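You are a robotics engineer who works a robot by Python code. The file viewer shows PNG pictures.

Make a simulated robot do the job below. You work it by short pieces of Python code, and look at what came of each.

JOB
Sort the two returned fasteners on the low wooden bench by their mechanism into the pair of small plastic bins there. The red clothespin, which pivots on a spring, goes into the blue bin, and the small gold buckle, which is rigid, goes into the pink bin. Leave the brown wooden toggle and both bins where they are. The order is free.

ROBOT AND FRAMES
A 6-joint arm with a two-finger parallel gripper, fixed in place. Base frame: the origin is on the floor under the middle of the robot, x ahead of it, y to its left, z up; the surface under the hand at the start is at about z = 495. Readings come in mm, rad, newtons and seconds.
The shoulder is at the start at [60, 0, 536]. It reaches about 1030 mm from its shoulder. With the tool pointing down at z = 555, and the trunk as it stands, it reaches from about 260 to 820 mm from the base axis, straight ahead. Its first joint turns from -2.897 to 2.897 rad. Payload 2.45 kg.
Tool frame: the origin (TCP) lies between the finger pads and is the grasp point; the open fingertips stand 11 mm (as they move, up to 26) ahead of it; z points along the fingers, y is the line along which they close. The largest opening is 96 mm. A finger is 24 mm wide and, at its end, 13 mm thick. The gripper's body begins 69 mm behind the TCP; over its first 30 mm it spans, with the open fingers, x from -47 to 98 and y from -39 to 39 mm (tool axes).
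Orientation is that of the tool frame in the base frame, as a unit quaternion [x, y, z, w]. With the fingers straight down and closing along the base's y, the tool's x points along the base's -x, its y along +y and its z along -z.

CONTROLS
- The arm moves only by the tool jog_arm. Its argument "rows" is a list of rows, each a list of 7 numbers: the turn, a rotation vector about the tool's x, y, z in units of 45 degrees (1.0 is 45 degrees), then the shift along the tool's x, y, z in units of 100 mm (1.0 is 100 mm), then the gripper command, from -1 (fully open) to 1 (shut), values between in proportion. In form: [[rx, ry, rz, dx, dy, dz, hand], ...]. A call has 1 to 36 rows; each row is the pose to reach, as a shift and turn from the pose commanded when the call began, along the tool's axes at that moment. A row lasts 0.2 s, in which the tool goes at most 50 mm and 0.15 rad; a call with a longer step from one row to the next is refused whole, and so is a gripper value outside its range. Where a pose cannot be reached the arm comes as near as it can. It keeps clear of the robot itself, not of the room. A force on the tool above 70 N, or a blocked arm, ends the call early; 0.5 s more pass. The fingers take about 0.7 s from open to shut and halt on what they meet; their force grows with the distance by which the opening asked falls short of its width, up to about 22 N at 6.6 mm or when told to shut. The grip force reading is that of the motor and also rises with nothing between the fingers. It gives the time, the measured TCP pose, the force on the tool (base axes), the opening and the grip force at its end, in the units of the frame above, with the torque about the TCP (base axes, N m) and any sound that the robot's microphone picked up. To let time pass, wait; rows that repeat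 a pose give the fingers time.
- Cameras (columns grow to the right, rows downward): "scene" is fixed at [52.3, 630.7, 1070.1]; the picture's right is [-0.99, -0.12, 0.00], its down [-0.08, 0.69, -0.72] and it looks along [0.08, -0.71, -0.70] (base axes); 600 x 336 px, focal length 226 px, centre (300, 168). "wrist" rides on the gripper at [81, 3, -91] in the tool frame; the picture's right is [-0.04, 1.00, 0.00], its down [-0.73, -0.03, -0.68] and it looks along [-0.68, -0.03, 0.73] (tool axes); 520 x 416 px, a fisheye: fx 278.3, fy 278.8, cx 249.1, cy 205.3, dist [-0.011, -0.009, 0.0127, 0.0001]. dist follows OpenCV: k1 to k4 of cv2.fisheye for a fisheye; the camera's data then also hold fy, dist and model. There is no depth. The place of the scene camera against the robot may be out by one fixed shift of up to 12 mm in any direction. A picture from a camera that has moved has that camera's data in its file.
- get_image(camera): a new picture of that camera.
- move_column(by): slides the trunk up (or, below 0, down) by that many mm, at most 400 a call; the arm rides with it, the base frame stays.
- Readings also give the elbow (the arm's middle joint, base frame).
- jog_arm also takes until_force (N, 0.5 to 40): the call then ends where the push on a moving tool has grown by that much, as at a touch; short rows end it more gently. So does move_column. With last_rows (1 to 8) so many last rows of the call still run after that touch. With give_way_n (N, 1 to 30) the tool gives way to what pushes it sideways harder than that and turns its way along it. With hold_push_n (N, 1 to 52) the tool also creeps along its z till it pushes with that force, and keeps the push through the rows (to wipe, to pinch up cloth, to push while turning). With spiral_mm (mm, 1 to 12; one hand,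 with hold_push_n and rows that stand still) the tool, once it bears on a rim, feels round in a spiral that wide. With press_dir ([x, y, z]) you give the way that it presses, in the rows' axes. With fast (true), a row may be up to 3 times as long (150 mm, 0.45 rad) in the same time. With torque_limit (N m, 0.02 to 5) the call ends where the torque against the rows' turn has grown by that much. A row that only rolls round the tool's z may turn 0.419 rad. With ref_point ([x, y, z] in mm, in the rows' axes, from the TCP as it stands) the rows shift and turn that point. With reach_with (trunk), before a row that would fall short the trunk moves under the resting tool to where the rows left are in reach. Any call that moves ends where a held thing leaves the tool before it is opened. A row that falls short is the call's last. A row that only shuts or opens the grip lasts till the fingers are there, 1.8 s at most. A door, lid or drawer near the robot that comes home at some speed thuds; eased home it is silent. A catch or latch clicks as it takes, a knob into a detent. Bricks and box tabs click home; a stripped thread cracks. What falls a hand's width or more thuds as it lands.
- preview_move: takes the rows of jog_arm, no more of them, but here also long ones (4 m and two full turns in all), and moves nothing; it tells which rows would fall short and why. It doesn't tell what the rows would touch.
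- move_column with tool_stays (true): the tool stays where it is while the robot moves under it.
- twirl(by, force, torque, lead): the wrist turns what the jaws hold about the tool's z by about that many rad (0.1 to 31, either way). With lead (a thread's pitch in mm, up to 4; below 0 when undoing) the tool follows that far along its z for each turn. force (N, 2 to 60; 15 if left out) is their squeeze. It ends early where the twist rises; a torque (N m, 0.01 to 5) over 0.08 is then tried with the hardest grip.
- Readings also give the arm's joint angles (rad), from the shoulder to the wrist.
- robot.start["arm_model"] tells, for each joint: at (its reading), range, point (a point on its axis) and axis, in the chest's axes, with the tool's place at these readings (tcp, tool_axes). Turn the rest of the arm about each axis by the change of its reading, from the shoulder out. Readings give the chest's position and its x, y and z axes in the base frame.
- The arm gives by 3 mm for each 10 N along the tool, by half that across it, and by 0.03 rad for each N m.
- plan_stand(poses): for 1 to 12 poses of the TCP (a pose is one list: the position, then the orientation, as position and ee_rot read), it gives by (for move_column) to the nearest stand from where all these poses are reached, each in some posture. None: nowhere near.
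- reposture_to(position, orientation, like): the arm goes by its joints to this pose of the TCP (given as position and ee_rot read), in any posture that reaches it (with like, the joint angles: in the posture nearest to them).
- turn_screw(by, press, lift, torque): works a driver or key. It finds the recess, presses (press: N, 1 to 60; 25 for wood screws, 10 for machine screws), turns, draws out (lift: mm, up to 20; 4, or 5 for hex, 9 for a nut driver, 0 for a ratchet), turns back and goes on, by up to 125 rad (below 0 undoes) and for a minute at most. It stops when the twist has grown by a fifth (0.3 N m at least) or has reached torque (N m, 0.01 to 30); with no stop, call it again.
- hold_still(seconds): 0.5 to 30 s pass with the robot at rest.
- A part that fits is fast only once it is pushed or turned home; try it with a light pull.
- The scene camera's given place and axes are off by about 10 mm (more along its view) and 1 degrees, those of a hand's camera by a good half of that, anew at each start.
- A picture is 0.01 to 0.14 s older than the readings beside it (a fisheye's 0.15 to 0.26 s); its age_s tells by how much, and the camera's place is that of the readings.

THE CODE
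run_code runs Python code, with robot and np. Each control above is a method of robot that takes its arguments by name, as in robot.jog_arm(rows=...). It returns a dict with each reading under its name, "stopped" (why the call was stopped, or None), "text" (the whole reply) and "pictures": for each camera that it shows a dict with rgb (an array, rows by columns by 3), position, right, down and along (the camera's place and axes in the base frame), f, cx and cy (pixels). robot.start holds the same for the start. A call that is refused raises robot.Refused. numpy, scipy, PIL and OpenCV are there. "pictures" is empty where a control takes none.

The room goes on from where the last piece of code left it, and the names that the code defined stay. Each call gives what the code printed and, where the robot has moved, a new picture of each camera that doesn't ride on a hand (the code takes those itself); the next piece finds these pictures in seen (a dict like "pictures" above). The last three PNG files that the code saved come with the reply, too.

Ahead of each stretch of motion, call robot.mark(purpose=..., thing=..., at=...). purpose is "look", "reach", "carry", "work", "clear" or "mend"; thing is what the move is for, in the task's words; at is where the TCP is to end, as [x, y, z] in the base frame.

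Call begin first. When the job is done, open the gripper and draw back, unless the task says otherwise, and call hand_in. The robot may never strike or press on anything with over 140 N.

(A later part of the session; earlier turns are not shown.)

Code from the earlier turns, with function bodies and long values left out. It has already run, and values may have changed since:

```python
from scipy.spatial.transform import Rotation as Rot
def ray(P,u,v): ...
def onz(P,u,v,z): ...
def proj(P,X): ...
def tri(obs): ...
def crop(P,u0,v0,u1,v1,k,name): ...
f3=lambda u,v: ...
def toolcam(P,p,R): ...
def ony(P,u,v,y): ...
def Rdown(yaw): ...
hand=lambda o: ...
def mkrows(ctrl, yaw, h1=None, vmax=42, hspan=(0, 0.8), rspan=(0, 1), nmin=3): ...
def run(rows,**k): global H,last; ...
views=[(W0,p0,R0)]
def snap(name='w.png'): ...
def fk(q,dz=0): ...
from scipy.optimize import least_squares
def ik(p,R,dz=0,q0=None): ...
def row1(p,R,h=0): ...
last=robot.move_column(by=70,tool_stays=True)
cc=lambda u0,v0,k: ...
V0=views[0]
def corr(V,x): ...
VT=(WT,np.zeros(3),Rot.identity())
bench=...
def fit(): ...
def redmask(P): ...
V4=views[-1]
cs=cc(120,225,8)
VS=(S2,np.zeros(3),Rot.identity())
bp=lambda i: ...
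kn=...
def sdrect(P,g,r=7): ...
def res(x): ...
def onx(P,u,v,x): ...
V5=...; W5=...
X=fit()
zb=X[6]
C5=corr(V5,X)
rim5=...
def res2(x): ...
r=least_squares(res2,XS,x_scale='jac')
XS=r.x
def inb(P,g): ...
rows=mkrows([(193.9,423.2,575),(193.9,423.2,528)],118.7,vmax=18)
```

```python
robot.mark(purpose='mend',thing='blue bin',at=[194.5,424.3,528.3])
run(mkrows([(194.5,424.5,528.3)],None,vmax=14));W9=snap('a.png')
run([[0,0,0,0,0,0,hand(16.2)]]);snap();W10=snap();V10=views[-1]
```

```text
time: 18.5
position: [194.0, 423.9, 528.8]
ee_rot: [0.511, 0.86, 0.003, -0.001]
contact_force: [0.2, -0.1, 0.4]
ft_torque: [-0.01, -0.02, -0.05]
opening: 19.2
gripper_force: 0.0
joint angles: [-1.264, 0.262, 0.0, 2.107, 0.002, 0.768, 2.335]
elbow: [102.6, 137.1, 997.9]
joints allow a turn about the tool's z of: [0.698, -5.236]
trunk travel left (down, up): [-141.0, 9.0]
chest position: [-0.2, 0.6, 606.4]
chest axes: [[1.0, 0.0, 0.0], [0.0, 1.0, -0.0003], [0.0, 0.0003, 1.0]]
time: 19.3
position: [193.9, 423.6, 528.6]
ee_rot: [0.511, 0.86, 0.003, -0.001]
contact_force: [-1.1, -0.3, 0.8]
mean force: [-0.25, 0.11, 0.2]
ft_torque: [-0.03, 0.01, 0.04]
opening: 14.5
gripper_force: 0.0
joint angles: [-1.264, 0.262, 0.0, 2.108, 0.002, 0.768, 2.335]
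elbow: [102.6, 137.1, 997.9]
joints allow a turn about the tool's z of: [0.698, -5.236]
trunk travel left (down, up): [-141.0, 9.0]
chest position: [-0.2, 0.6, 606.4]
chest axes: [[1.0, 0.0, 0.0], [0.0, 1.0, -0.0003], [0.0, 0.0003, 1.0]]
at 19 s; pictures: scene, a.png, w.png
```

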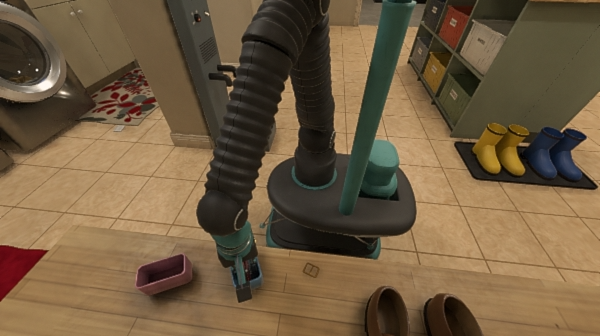

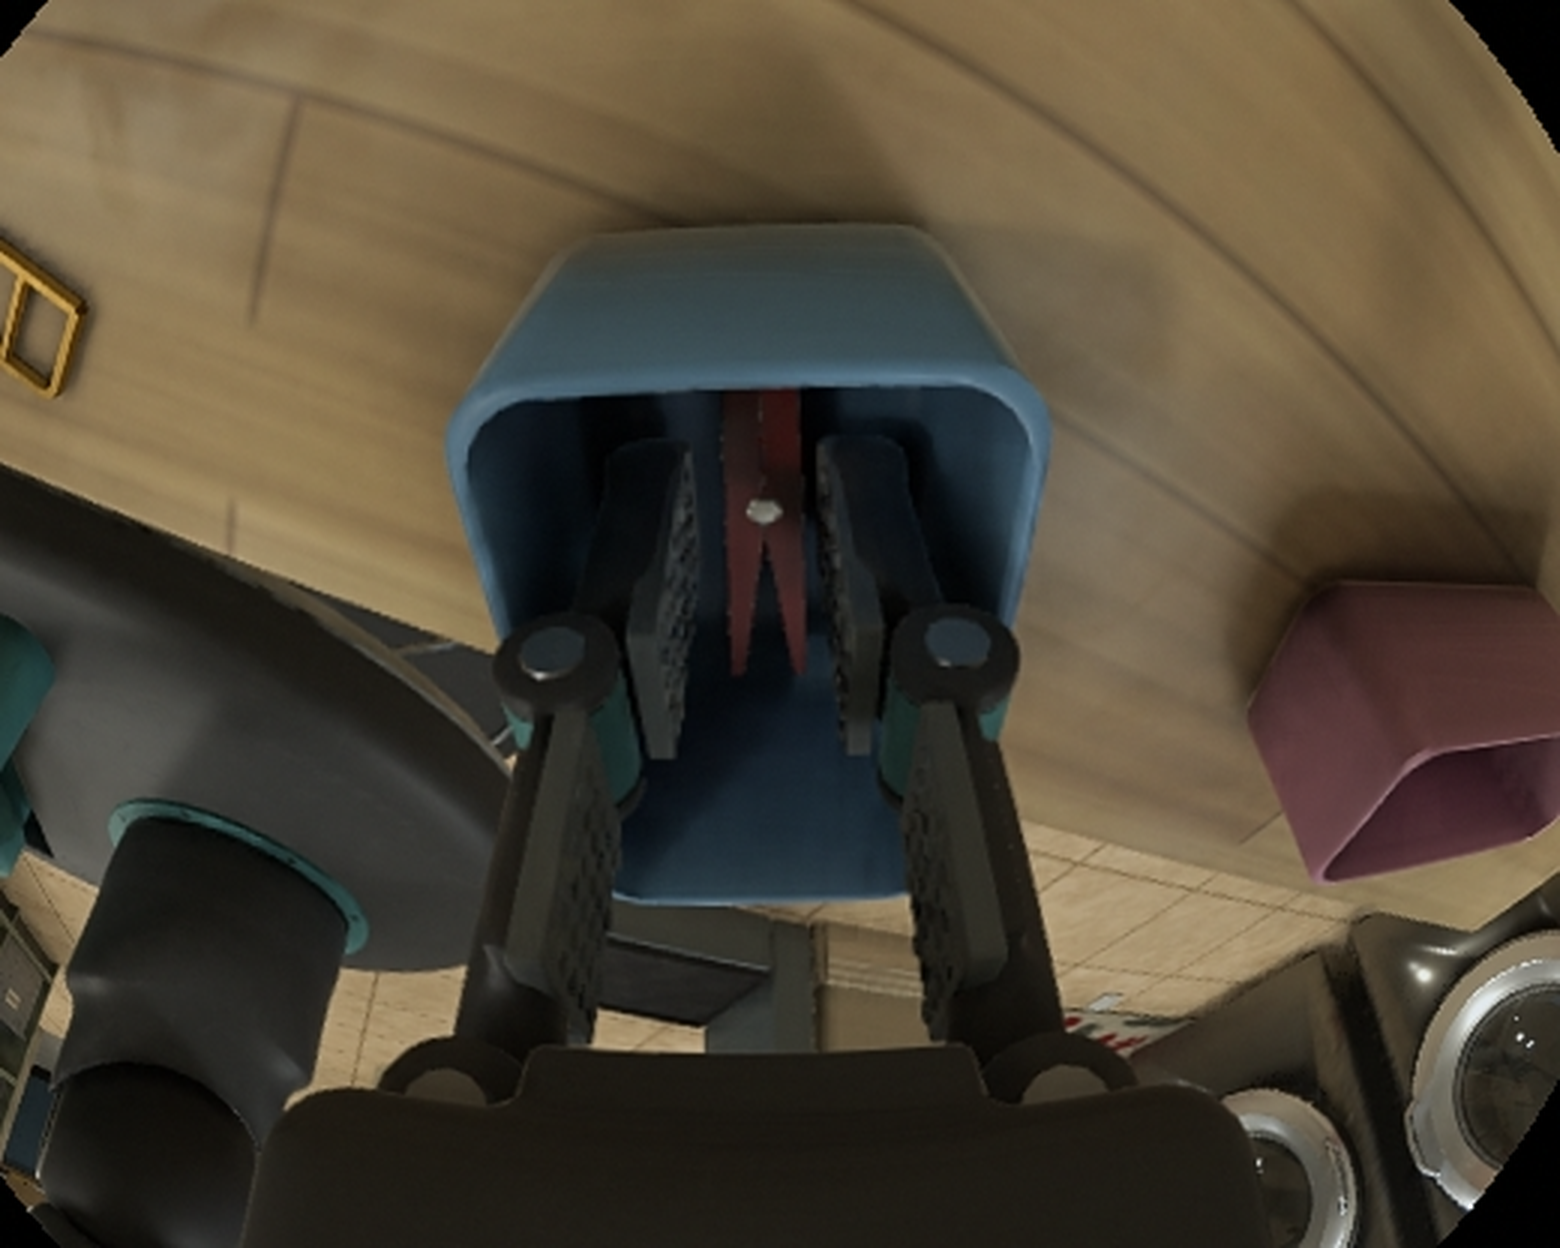

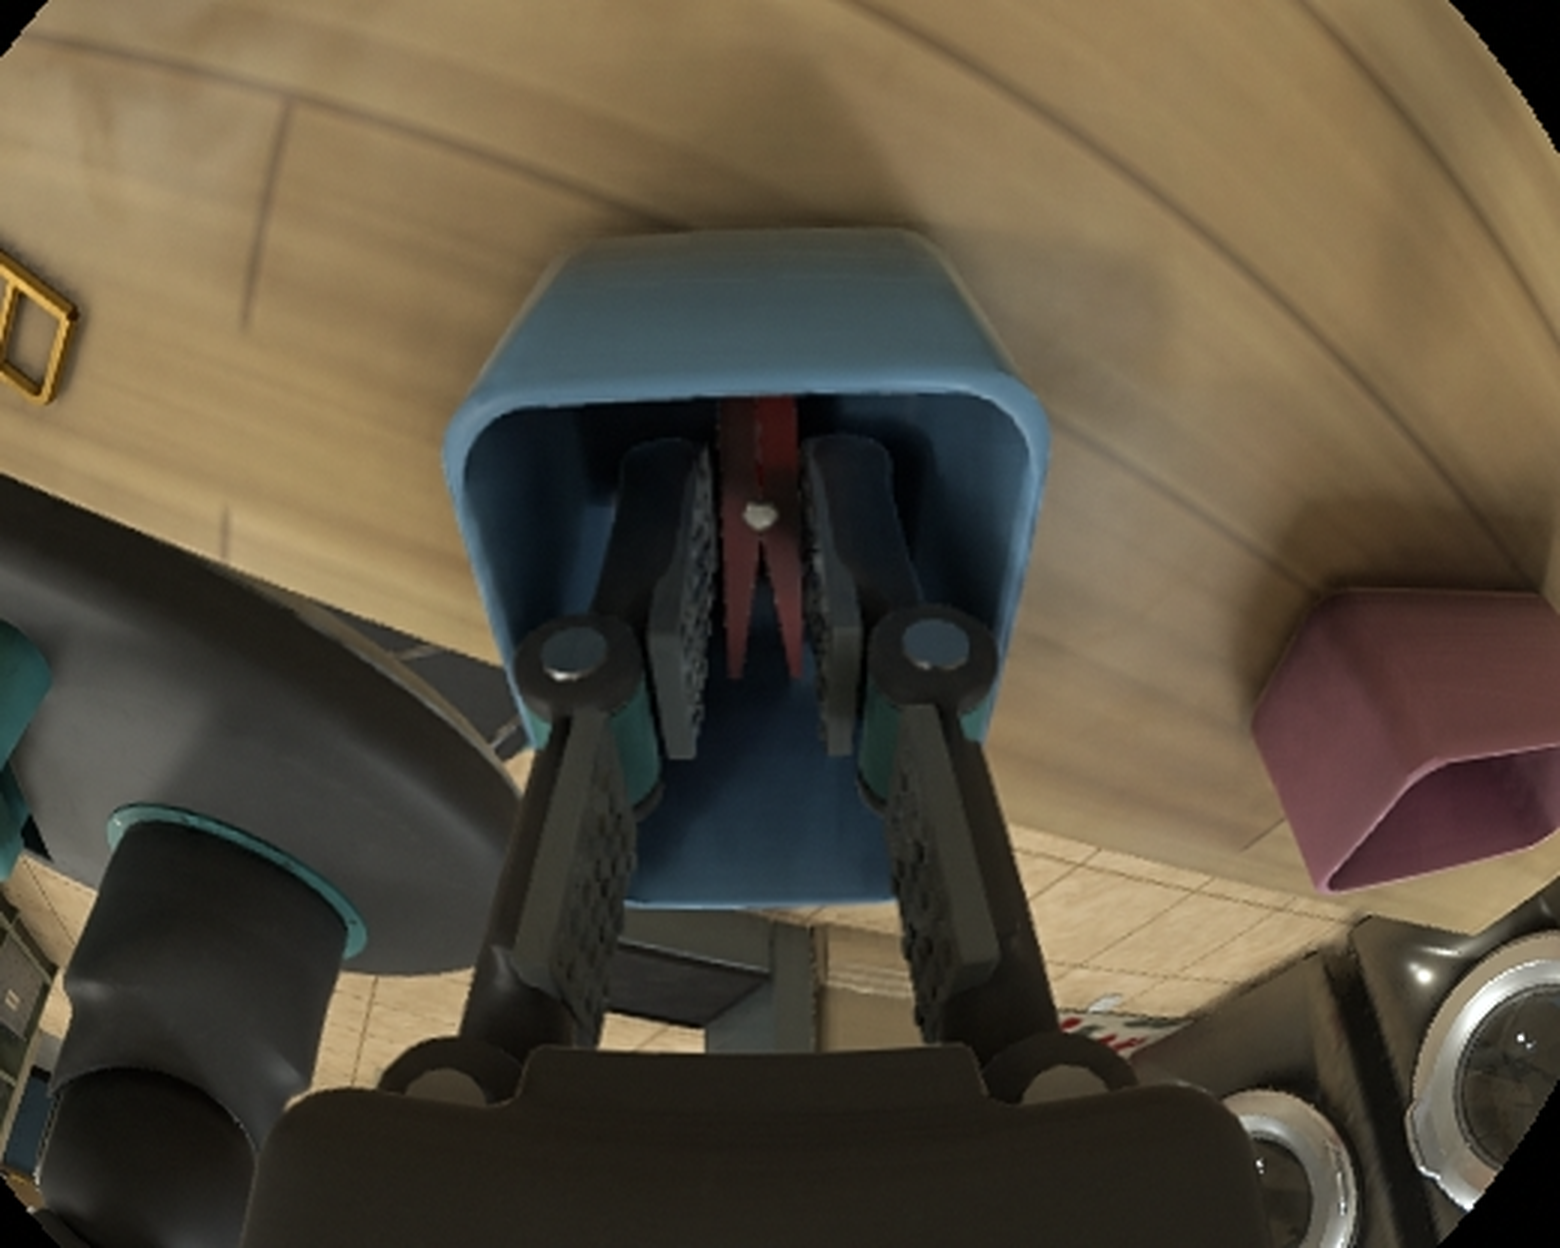

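```python
robot.mark(purpose='clear',thing='red clothespin',at=[194,424,590])
run(mkrows([(193.9,423.6,590)],None,vmax=16));W11=snap();V11=views[-1]
```

```text
time: 20.8
position: [195.5, 424.0, 589.2]
ee_rot: [0.511, 0.86, 0.003, -0.001]
contact_force: [0.1, -1.0, 0.5]
ft_torque: [0.03, 0.0, 0.03]
opening: 14.5
gripper_force: 0.0
joint angles: [-1.26, 0.175, 0.0, 2.039, 0.0, 0.923, 2.332]
elbow: [94.7, 106.6, 1009.0]
joints allow a turn about the tool's z of: [0.698, -5.236]
trunk travel left (down, up): [-141.0, 9.0]
chest position: [-0.2, 0.6, 606.4]
chest axes: [[1.0, 0.0, 0.0], [0.0, 1.0, -0.0002], [0.0, 0.0002, 1.0]]
at 21 s; pictures: scene, w.png
```

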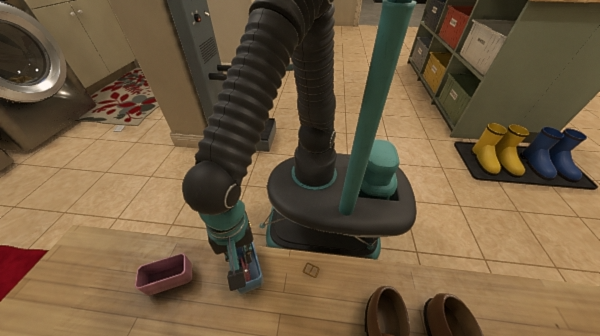

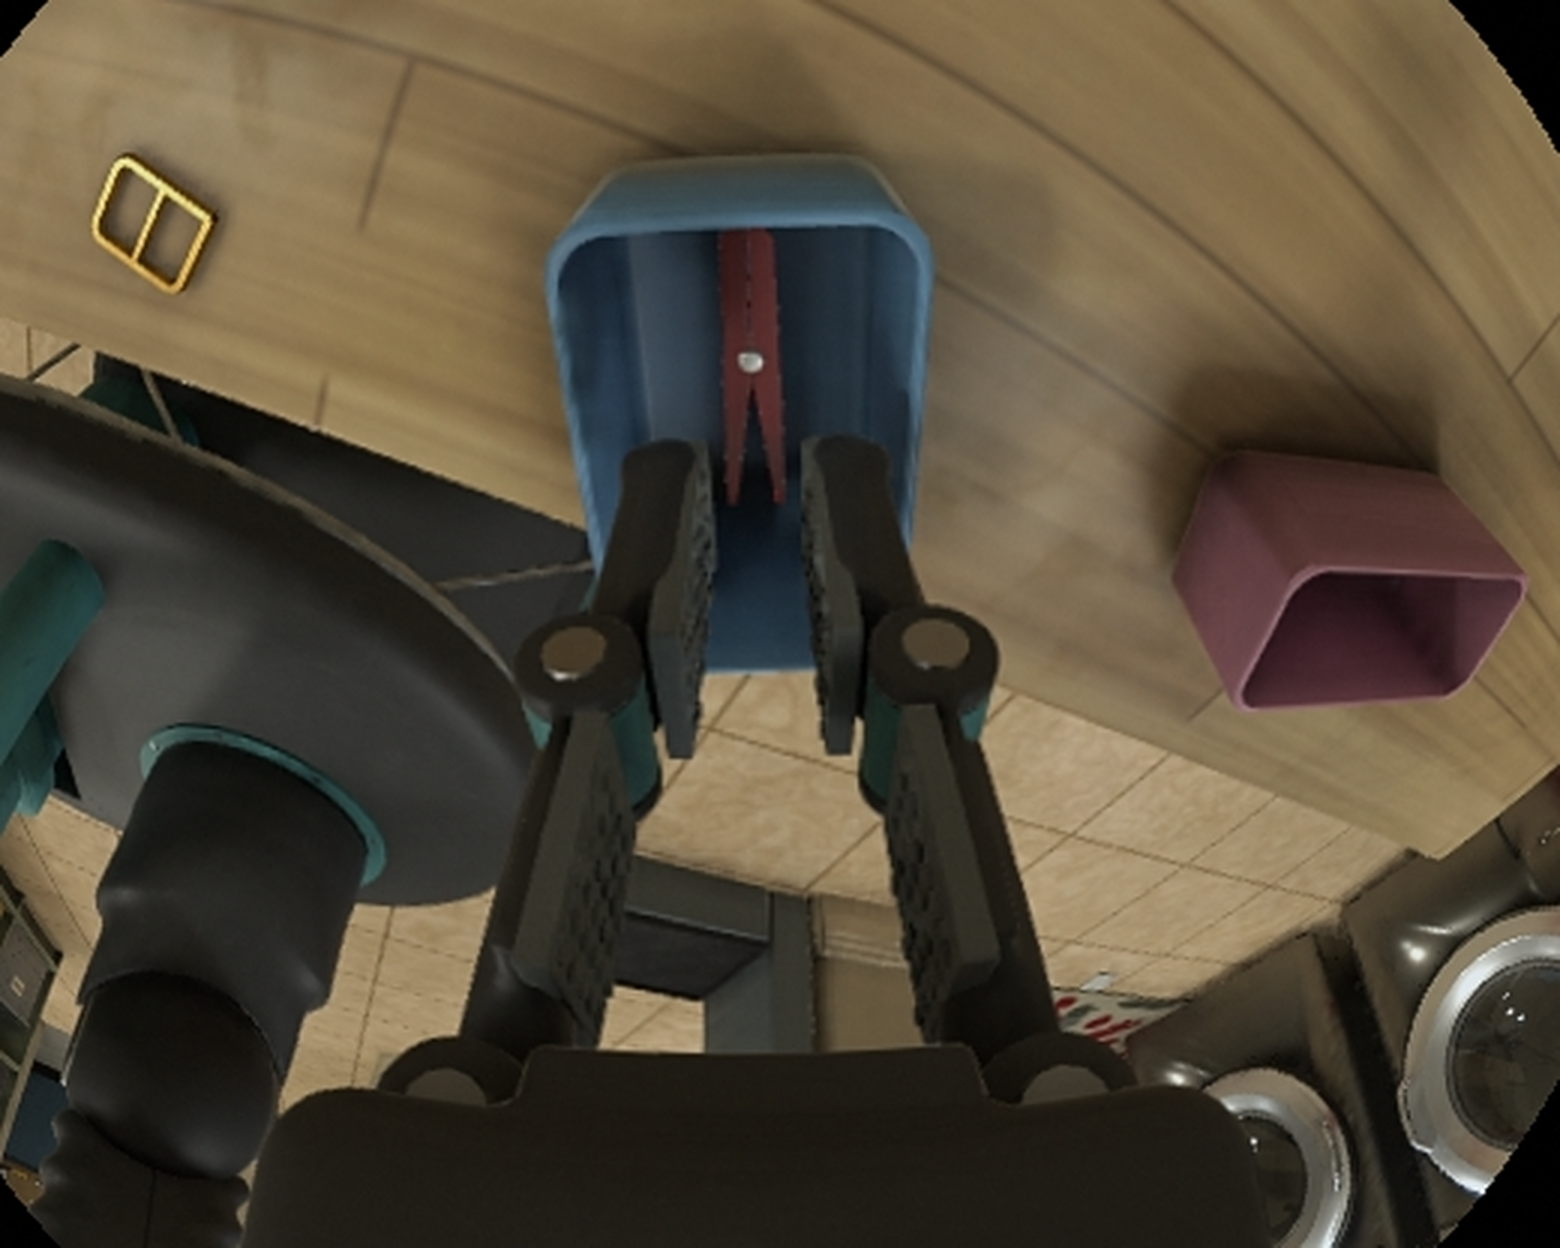

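```python
cq=cc(30,30,14)
a,b=onz(C5,*cq(400,245),496),onz(C5,*cq(690,450),496);c,d=onz(C5,*cq(235,575),496),onz(C5,*cq(510,775),496)
print(np.degrees(np.arctan2(*(a-b)[1::-1])),np.degrees(np.arctan2(*(c-d)[1::-1])),onz(C5,*cq(452,505),496),onz(corr(V11,X),*f3(149,227),496))
robot.mark(purpose='reach',thing='small gold buckle',at=[40,399,519.5])
rows=mkrows([(150,417,612),(40,399.3,615),(40,399.3,536)],163,hand(43),vmax=36,hspan=(.15,.8))
pv=robot.preview_move(rows=rows);print(len(rows),pv['text'])
if 'every row' in pv['text']:
    run(rows);snap();W12=snap();V12=views[-1]
```

```text
162.4873995656033 162.16441655267235 [ 40.1 399.1 496. ] [ 37.2 397.1 496. ]
9 every row is in reach
time: 23.0
position: [38.8, 400.0, 536.8]
ee_rot: [0.149, 0.989, -0.001, 0.001]
contact_force: [0.0, 0.2, -0.3]
ft_torque: [-0.02, -0.02, 0.01]
opening: 42.4
gripper_force: 0.2
joint angles: [-1.627, 0.164, 0.0, 2.218, -0.003, 0.763, 1.93]
elbow: [55.5, 107.6, 1009.6]
joints allow a turn about the tool's z of: [1.047, -4.887]
trunk travel left (down, up): [-141.0, 9.0]
chest position: [-0.2, 0.6, 606.4]
chest axes: [[1.0, 0.0, 0.0], [0.0, 1.0, -0.0003], [0.0, 0.0003, 1.0]]
at 23 s; pictures: scene, w.png
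```

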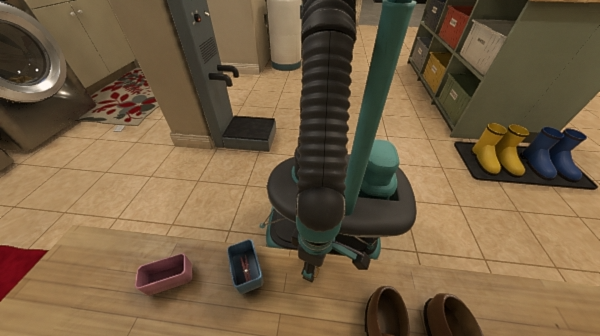

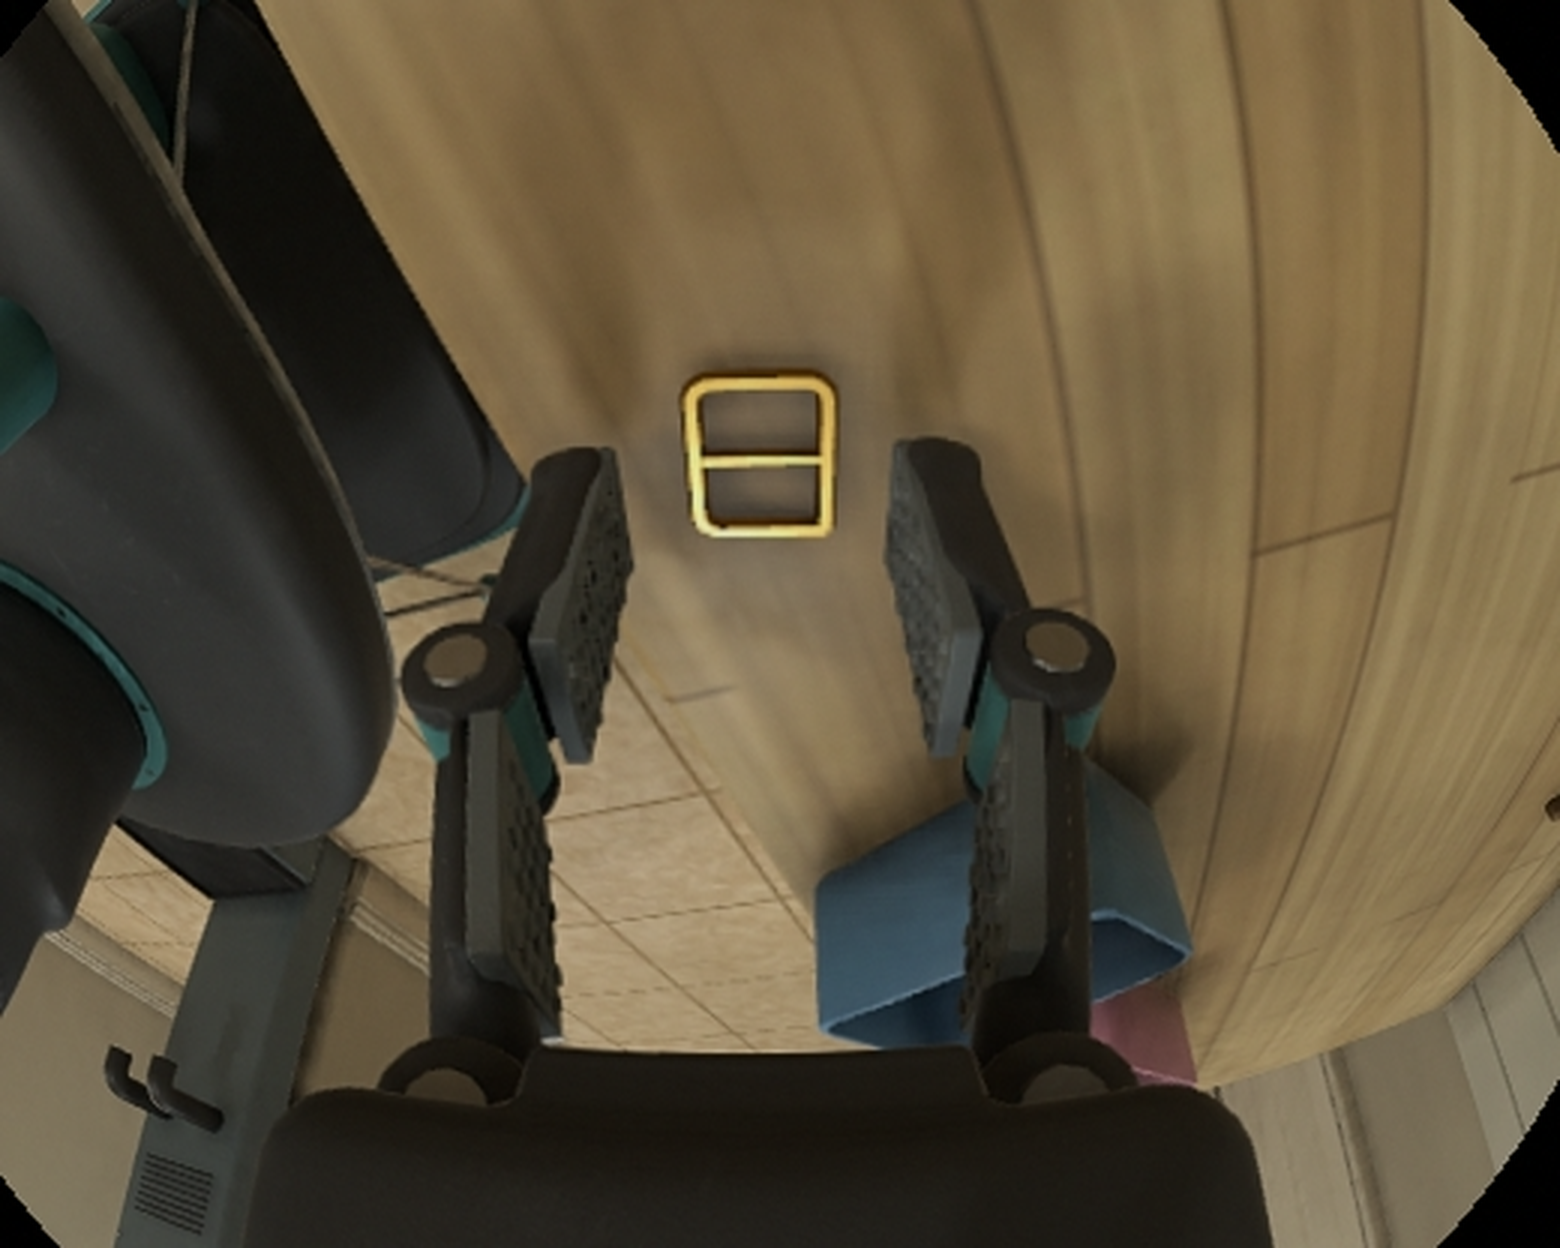

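```python
C12=corr(V12,X)
B=onz(C12,*f3(761,461.5),496);print('centre',B,[onz(C12,*f3(*p),496) for p in[(686,462),(837,460),(760,377),(764,538)]])
print(tri([(C12,*f3(761,461.5)),(C5,*cq(452,505))]))
p=np.array(last['position']);R=Rot.from_quat(last['ee_rot']);rv=(R.inv()*Rdown(162.6)).as_rotvec()/(np.pi/4)
rows=[]
for z,s in[(532,.4),(527.5,.8),(523.5,1),(521.3,1),(520,1),(519,1),(518.2,1),(517.4,1),(516.6,1),(515.8,1)]:
    q=np.r_[p[:2]+(B[:2]-p[:2])*s,z];rows.append([*map(float,rv*s),*map(float,R.inv().apply(q-p)/100),hand(38)])
run(rows,until_force=2.5);W13=snap();V13=views[-1]
```

```text
centre [ 40.8 398.9 496. ] [array([ 36.3, 386.1, 496. ]), array([ 44.9, 412. , 496. ]), array([ 24.6, 404.4, 496. ]), array([ 57.5, 393.8, 496. ])]
(array([ 40.4, 399.2, 496.5]), [0.2, 0.2])
time: 24.7
position: [40.6, 398.1, 521.5]
ee_rot: [0.147, 0.989, 0.002, 0.001]
contact_force: [0.2, -0.8, 1.3]
ft_torque: [-0.03, 0.01, 0.01]
opening: 37.6
gripper_force: 0.0
joint angles: [-1.618, 0.187, 0.0, 2.244, -0.002, 0.707, 1.916]
elbow: [54.1, 115.9, 1007.1]
joints allow a turn about the tool's z of: [1.047, -4.887]
trunk travel left (down, up): [-141.0, 9.0]
chest position: [-0.2, 0.6, 606.4]
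chest axes: [[1.0, 0.0, 0.0], [0.0, 1.0, -0.0002], [0.0, 0.0002, 1.0]]
stopped in row 6: the force on the tool changed by as much as was asked; the commanded pose now lies on the row's line, as far along as the tool got
at 25 s; pictures: scene, w.png
```

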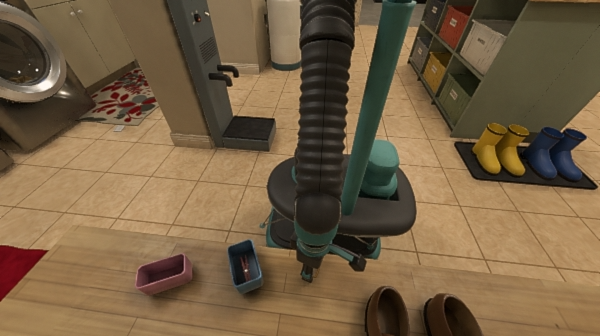

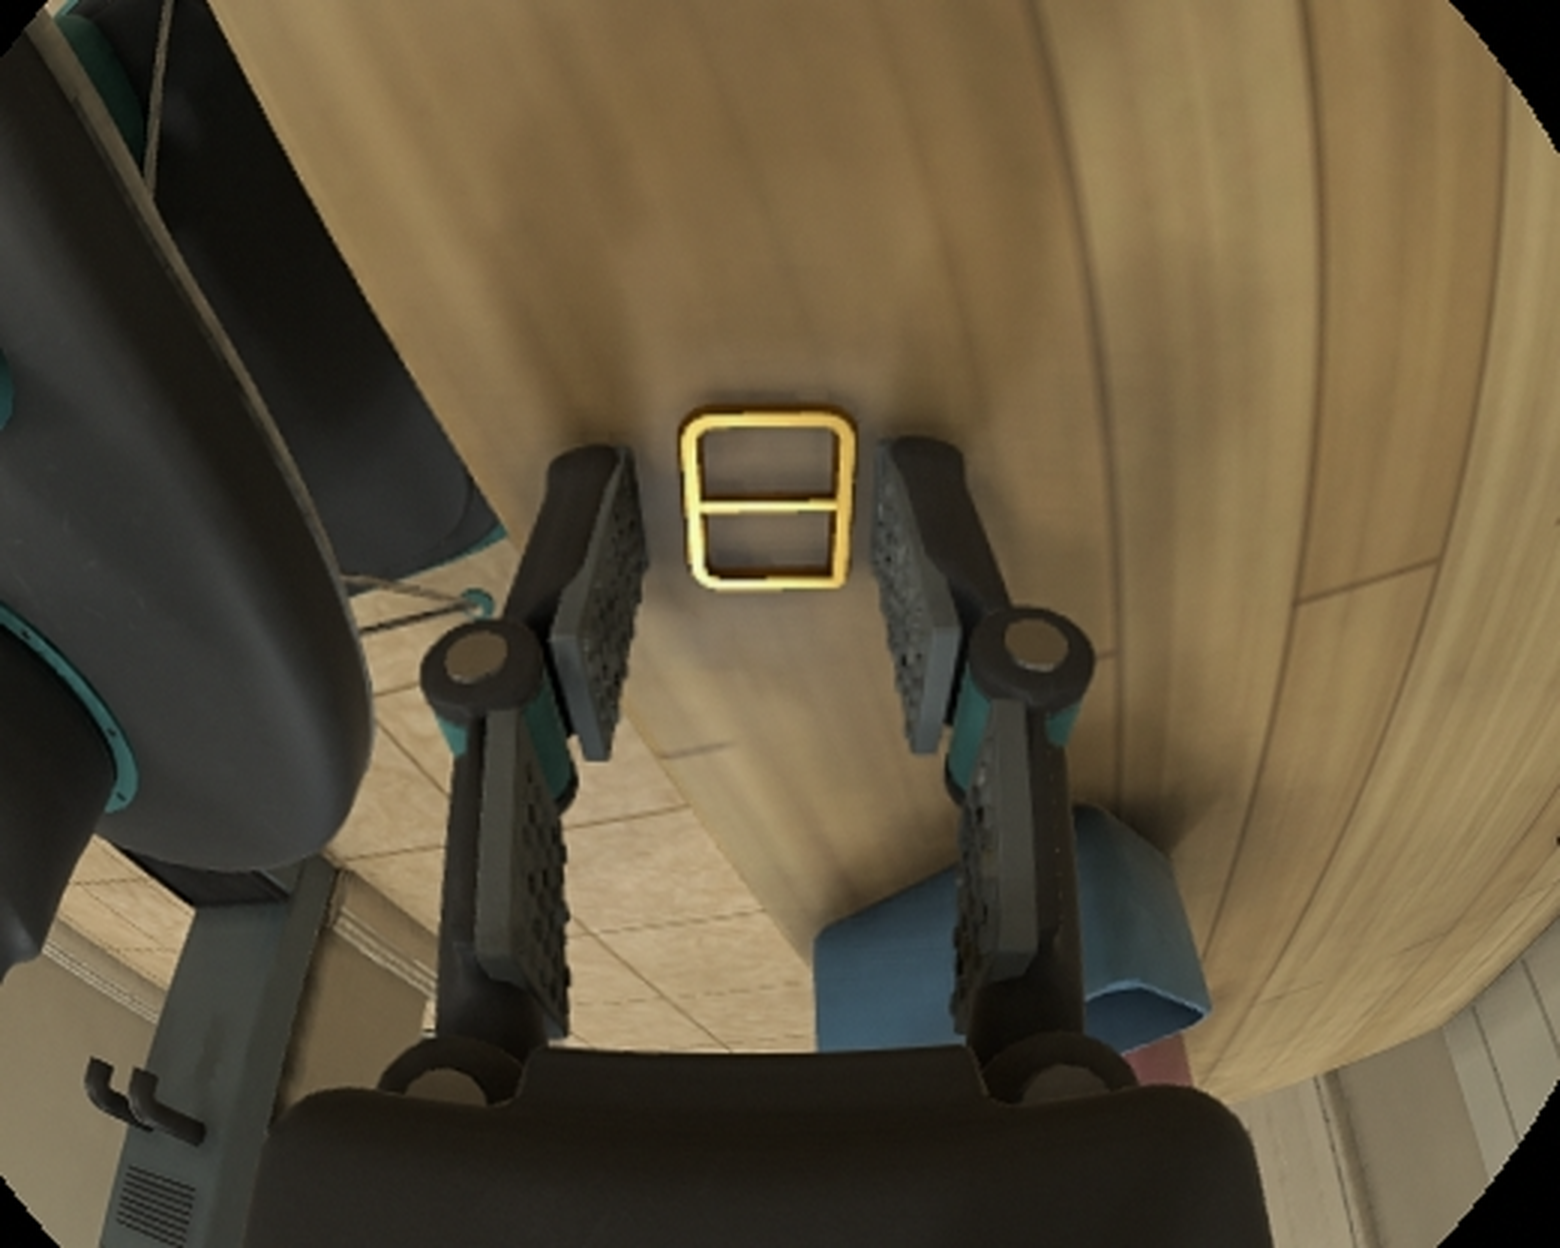

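```python
run([[0,0,0,0,0.008,0.004,1.0]]*3);W14=snap();V14=views[-1]
```

```text
time: 25.9
position: [41.2, 397.7, 521.2]
ee_rot: [0.151, 0.988, 0.001, -0.003]
contact_force: [1.0, -0.3, 3.3]
mean force: [-0.36, 0.3, 3.27]
ft_torque: [-0.01, 0.02, 0.0]
opening: 28.1
gripper_force: 22.3
joint angles: [-1.614, 0.187, 0.0, 2.241, 0.009, 0.71, 1.913]
elbow: [54.0, 115.4, 1007.4]
joints allow a turn about the tool's z of: [1.047, -4.887]
trunk travel left (down, up): [-141.0, 9.0]
chest position: [-0.2, 0.5, 606.4]
chest axes: [[1.0, 0.0, 0.0], [0.0, 1.0, -0.0002], [0.0, 0.0002, 1.0]]
at 26 s; pictures: scene, w.png
```

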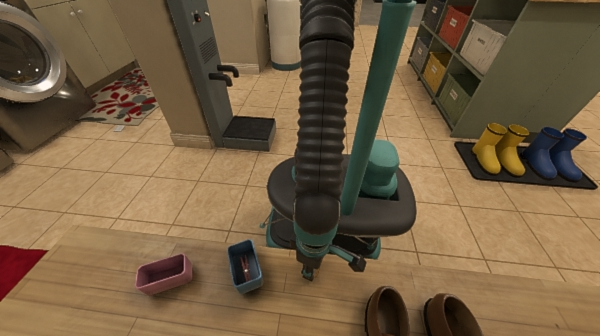

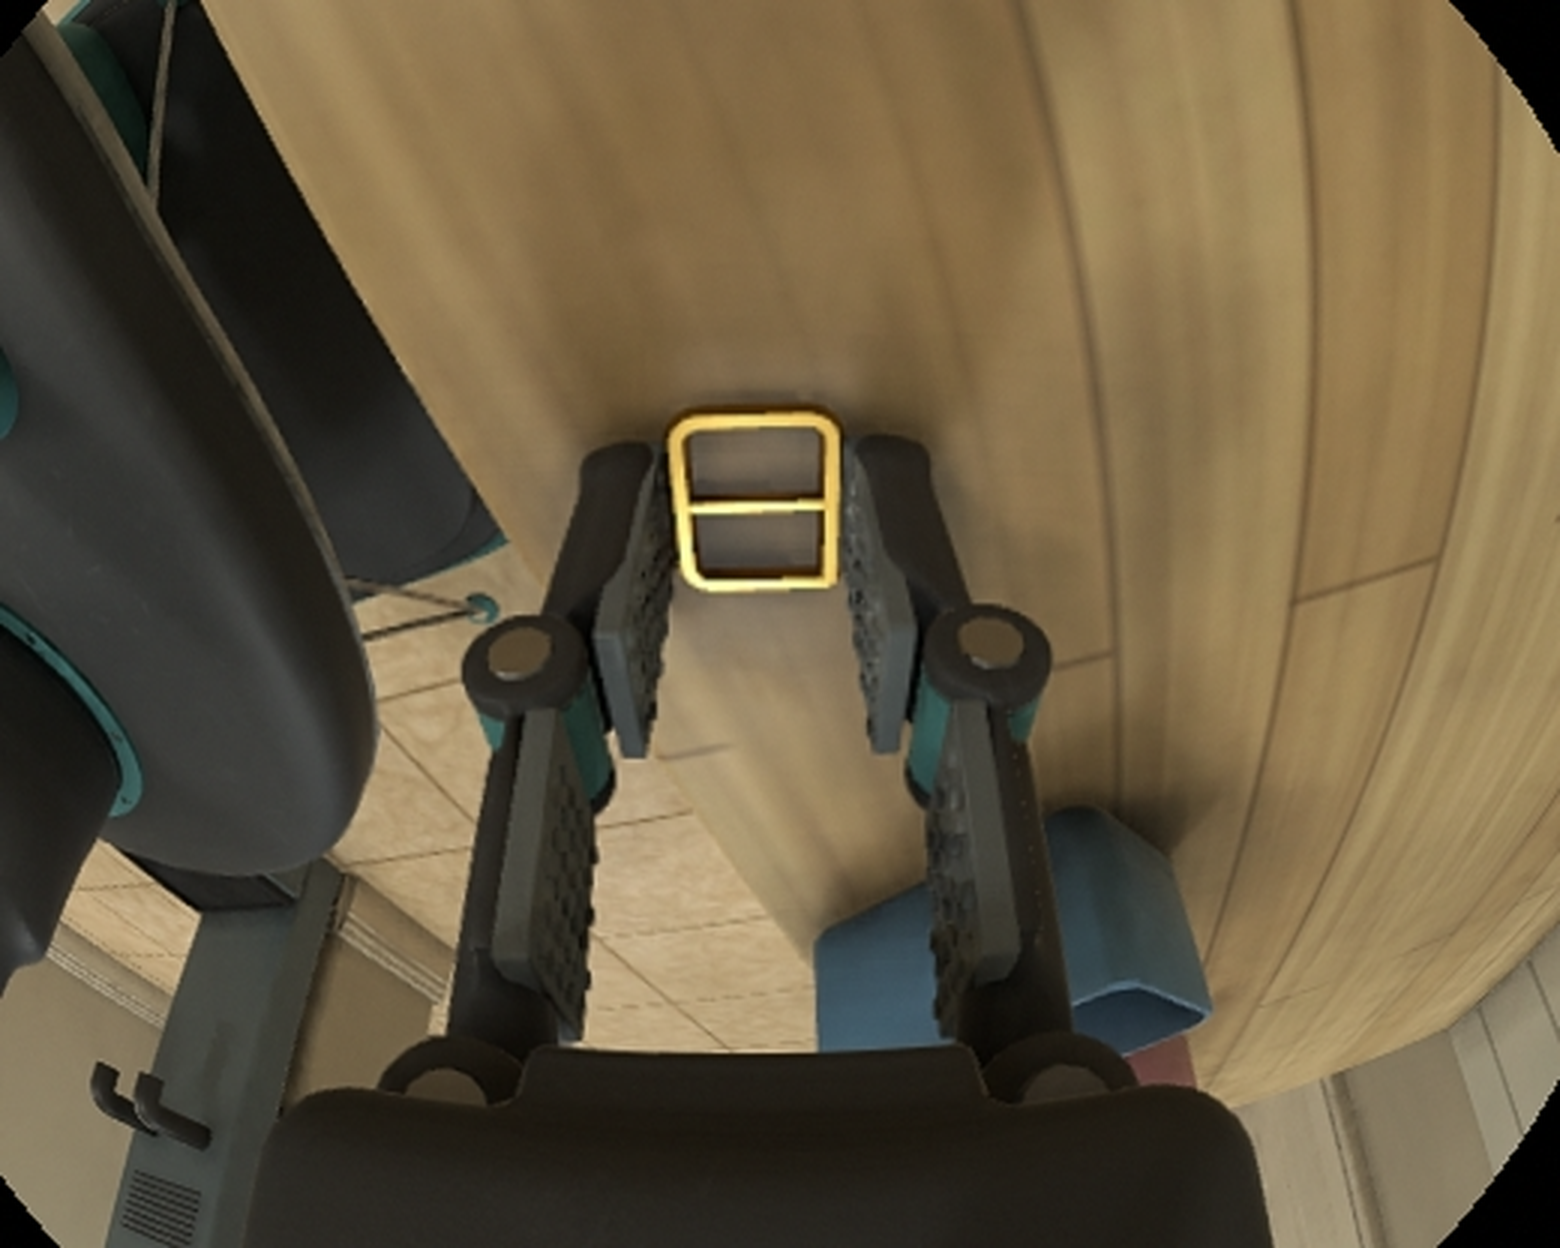

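```python
robot.mark(purpose='carry',thing='small gold buckle',at=[369.6,458.5,531])
rows=mkrows([(41.5,398,655),(345,454,668),(369.6,458.5,594)],116.3,vmax=40,rspan=(.1,.95))
pv=robot.preview_move(rows=rows);print(len(rows),pv['text'])
if 'every row' in pv['text']:
    run(rows);snap();W15=snap();V15=views[-1]
```

```text
16 every row is in reach
time: 29.5
position: [368.7, 460.1, 593.7]
ee_rot: [0.526, 0.85, 0.0, 0.001]
contact_force: [0.5, -0.2, -0.2]
ft_torque: [0.0, -0.06, 0.01]
opening: 28.1
gripper_force: 21.9
joint angles: [-0.979, 0.408, 0.0, 1.684, -0.002, 1.051, 2.086]
elbow: [172.6, 169.7, 971.4]
joints allow a turn about the tool's z of: [0.873, -5.061]
trunk travel left (down, up): [-141.0, 9.0]
chest position: [-0.2, 0.6, 606.4]
chest axes: [[1.0, 0.0, -0.0001], [0.0, 1.0, -0.0003], [0.0001, 0.0003, 1.0]]
at 29 s; pictures: scene, w.png
```

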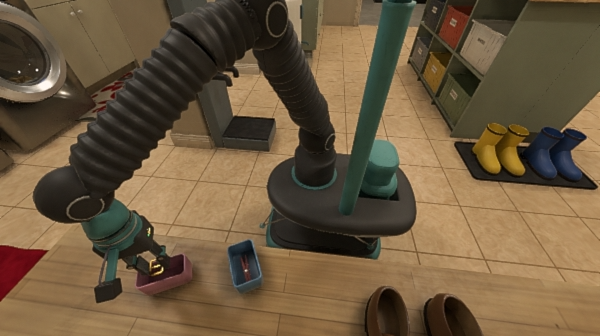

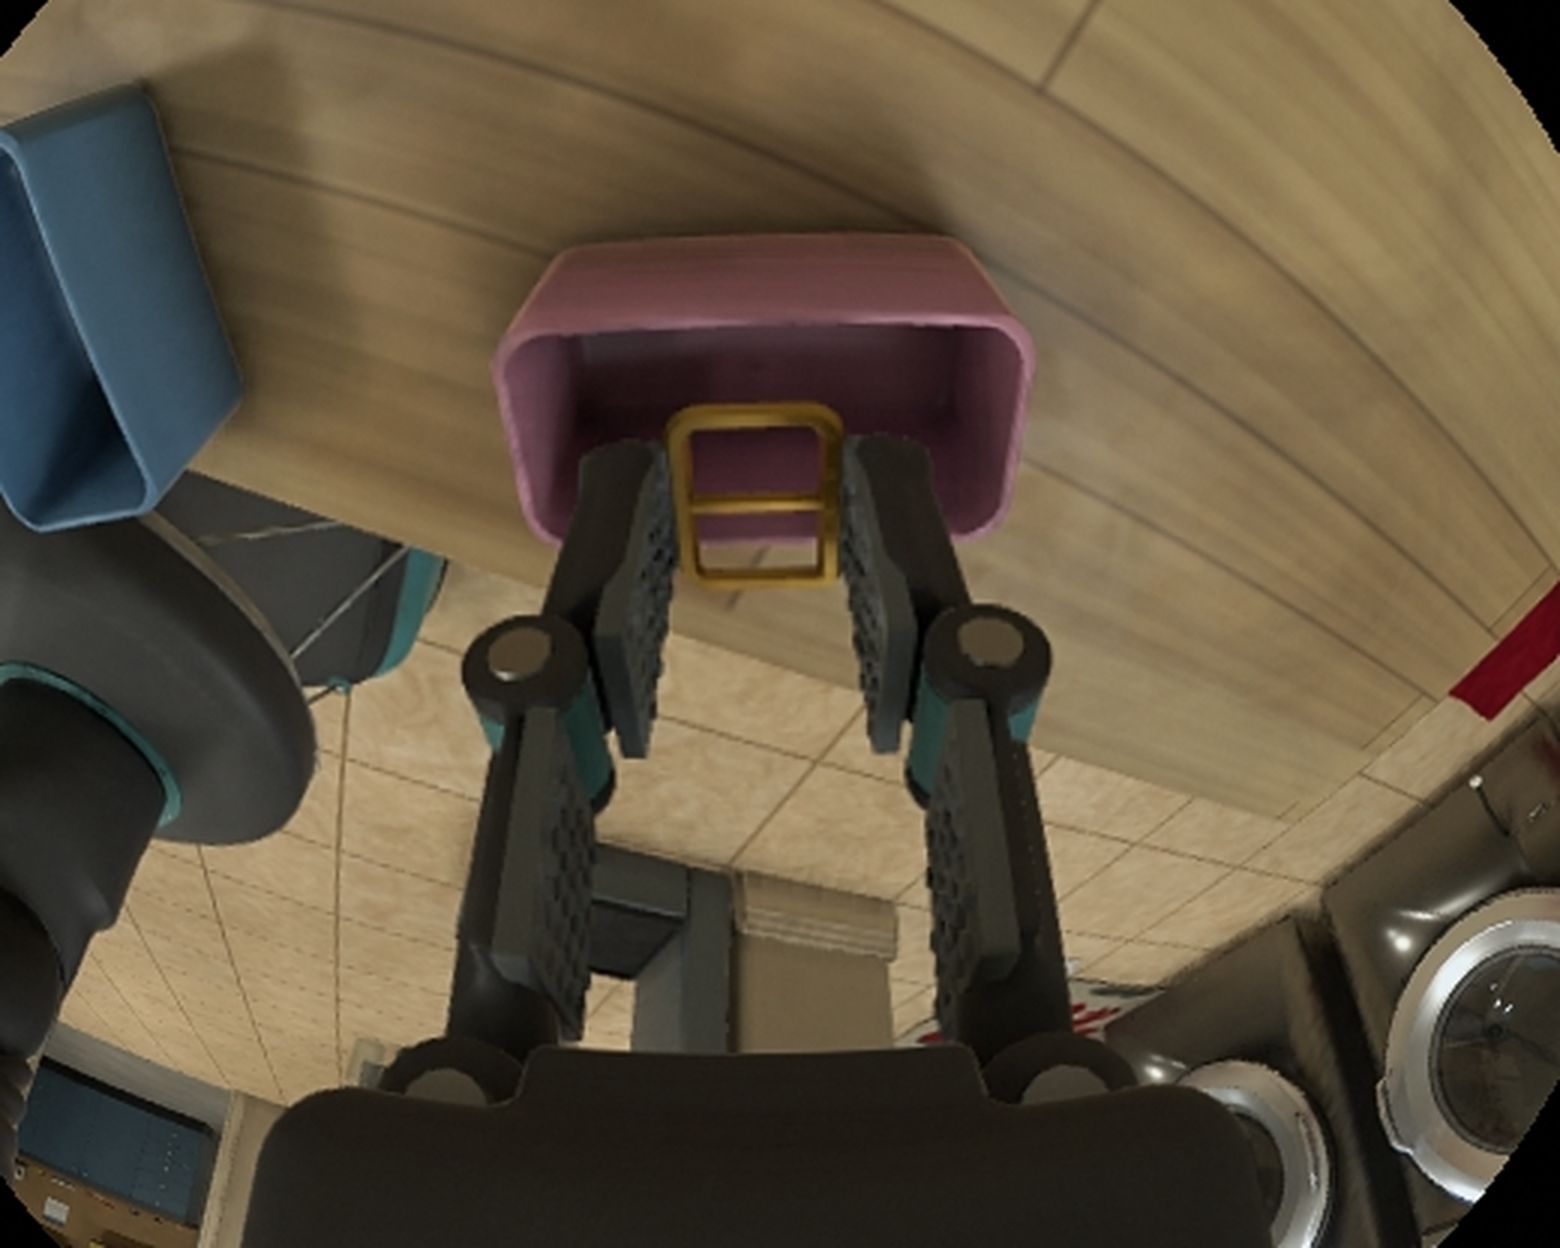

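```python
C15=corr(V15,X);pts=[onz(C15,*f3(*p),547.5) for p in[(600,325),(760,319),(930,319),(1026,400),(1012,480),(505,410),(523,490),(760,538)]]
r=least_squares(lambda g:[sdrect(P,np.array([g[0],g[1],0,*g[2:]])) for P in pts],[369.6,458.5,26.3,96,49]);G=r.x;print(G,r.fun)
if np.linalg.norm(G[:2]-[369.6,458.5])<4:
    tp=(G[:2]*2+[369.6,458.5])/3
    run(mkrows([(*tp,575),(*tp,530)],G[2]+90,vmax=17));snap();W16=snap();V16=views[-1]
```

```text
[372.  461.8  25.9  95.9  47. ] [ 0.1 -0.1  0.   0.  -0.   0.1 -0.1 -0. ]
at 29 s; pictures: none, as the robot has not moved
```

```python
print(onz(C15,*f3(1043,91),zb)-bp(0),onz(C15,*f3(727,608),zb)-bp(6))
p=np.array(last['position']);R=Rot.from_quat(last['ee_rot']);tl=lambda P:R.inv().apply(P-p)
for z in(545,547.5,550):print(z,[tl(onz(C15,*f3(*q),z)) for q in[(760,313),(760,324),(760,541),(499,410),(1031,400)]])
for z in(493,495.5):print(z,tl(onz(C15,*f3(760,234),z)))
T=corr(VT,X);print([onz(T,*f3(*q),23) for q in[(755,409),(760,588)]])
print(toolcam(*V15)['position'])
crop(W15,155,65,355,210,7,'a.png')
```

```text
[1.9 0.5 0. ] [2.3 1.  0. ]
545 [array([23.6,  3.3, 48.7]), array([21.5,  3.2, 48.7]), array([-26. ,   1.7,  48.7]), array([  7.5, -46.3,  48.6]), array([ 6.4, 53.6, 48.7])]
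547.5 [array([24.6,  3.3, 46.2]), array([22.5,  3.2, 46.2]), array([-24.1,   1.7,  46.2]), array([  8.8, -45.4,  46.1]), array([ 7.7, 52.7, 46.2])]
550 [array([25.6,  3.3, 43.7]), array([23.6,  3.2, 43.7]), array([-22.2,   1.8,  43.7]), array([ 10.1, -44.5,  43.6]), array([ 9. , 51.8, 43.7])]
493 [ 22.8   3.5 100.7]
495.5 [23.5  3.5 98.2]
[array([18.9,  0.4, 23. ]), array([-15.9,   0.1,  23. ])]
[ 81.3   4.8 -90.8]
at 29 s; pictures: a.png
```

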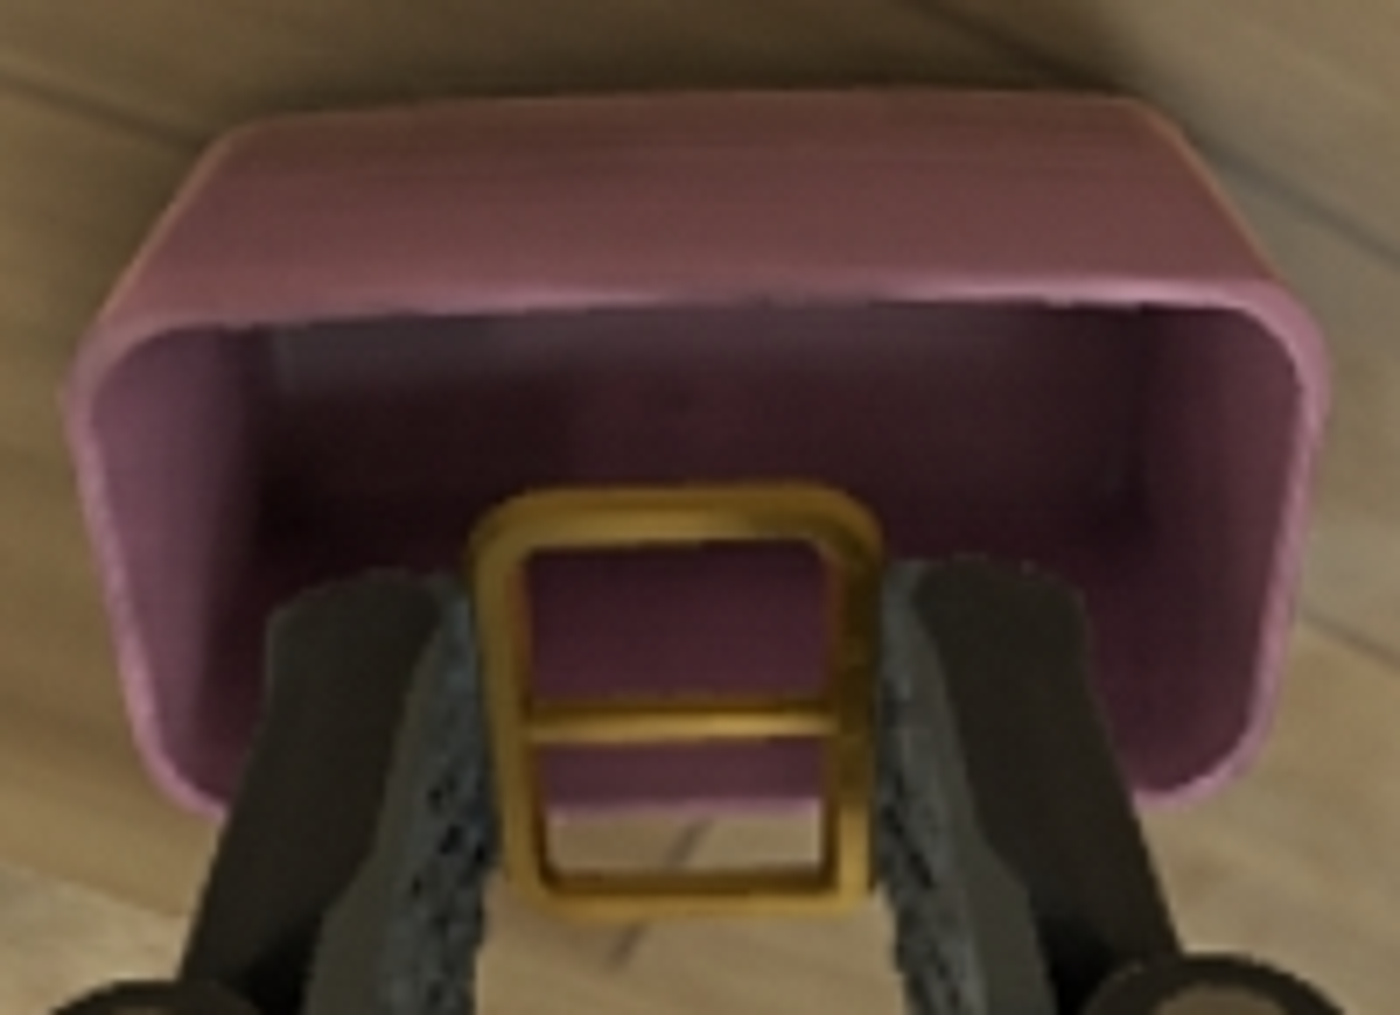

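```python
tp=(p+R.apply([-0.3,1.5,0]))[:2]
run(mkrows([(*tp,575),(*tp,527.5)],None,vmax=16));snap();W16=snap();V16=views[-1]
```

```text
time: 30.9
position: [371.7, 458.9, 527.9]
ee_rot: [0.526, 0.85, 0.0, 0.001]
contact_force: [0.1, -0.1, -0.2]
ft_torque: [-0.02, -0.01, 0.02]
opening: 28.1
gripper_force: 21.4
joint angles: [-0.977, 0.485, 0.0, 1.754, -0.002, 0.902, 2.084]
elbow: [188.4, 189.7, 957.0]
joints allow a turn about the tool's z of: [0.873, -5.061]
trunk travel left (down, up): [-141.0, 9.0]
chest position: [-0.2, 0.7, 606.4]
chest axes: [[1.0, 0.0, -0.0001], [0.0, 1.0, -0.0004], [0.0001, 0.0004, 1.0]]
at 31 s; pictures: scene, w.png
```

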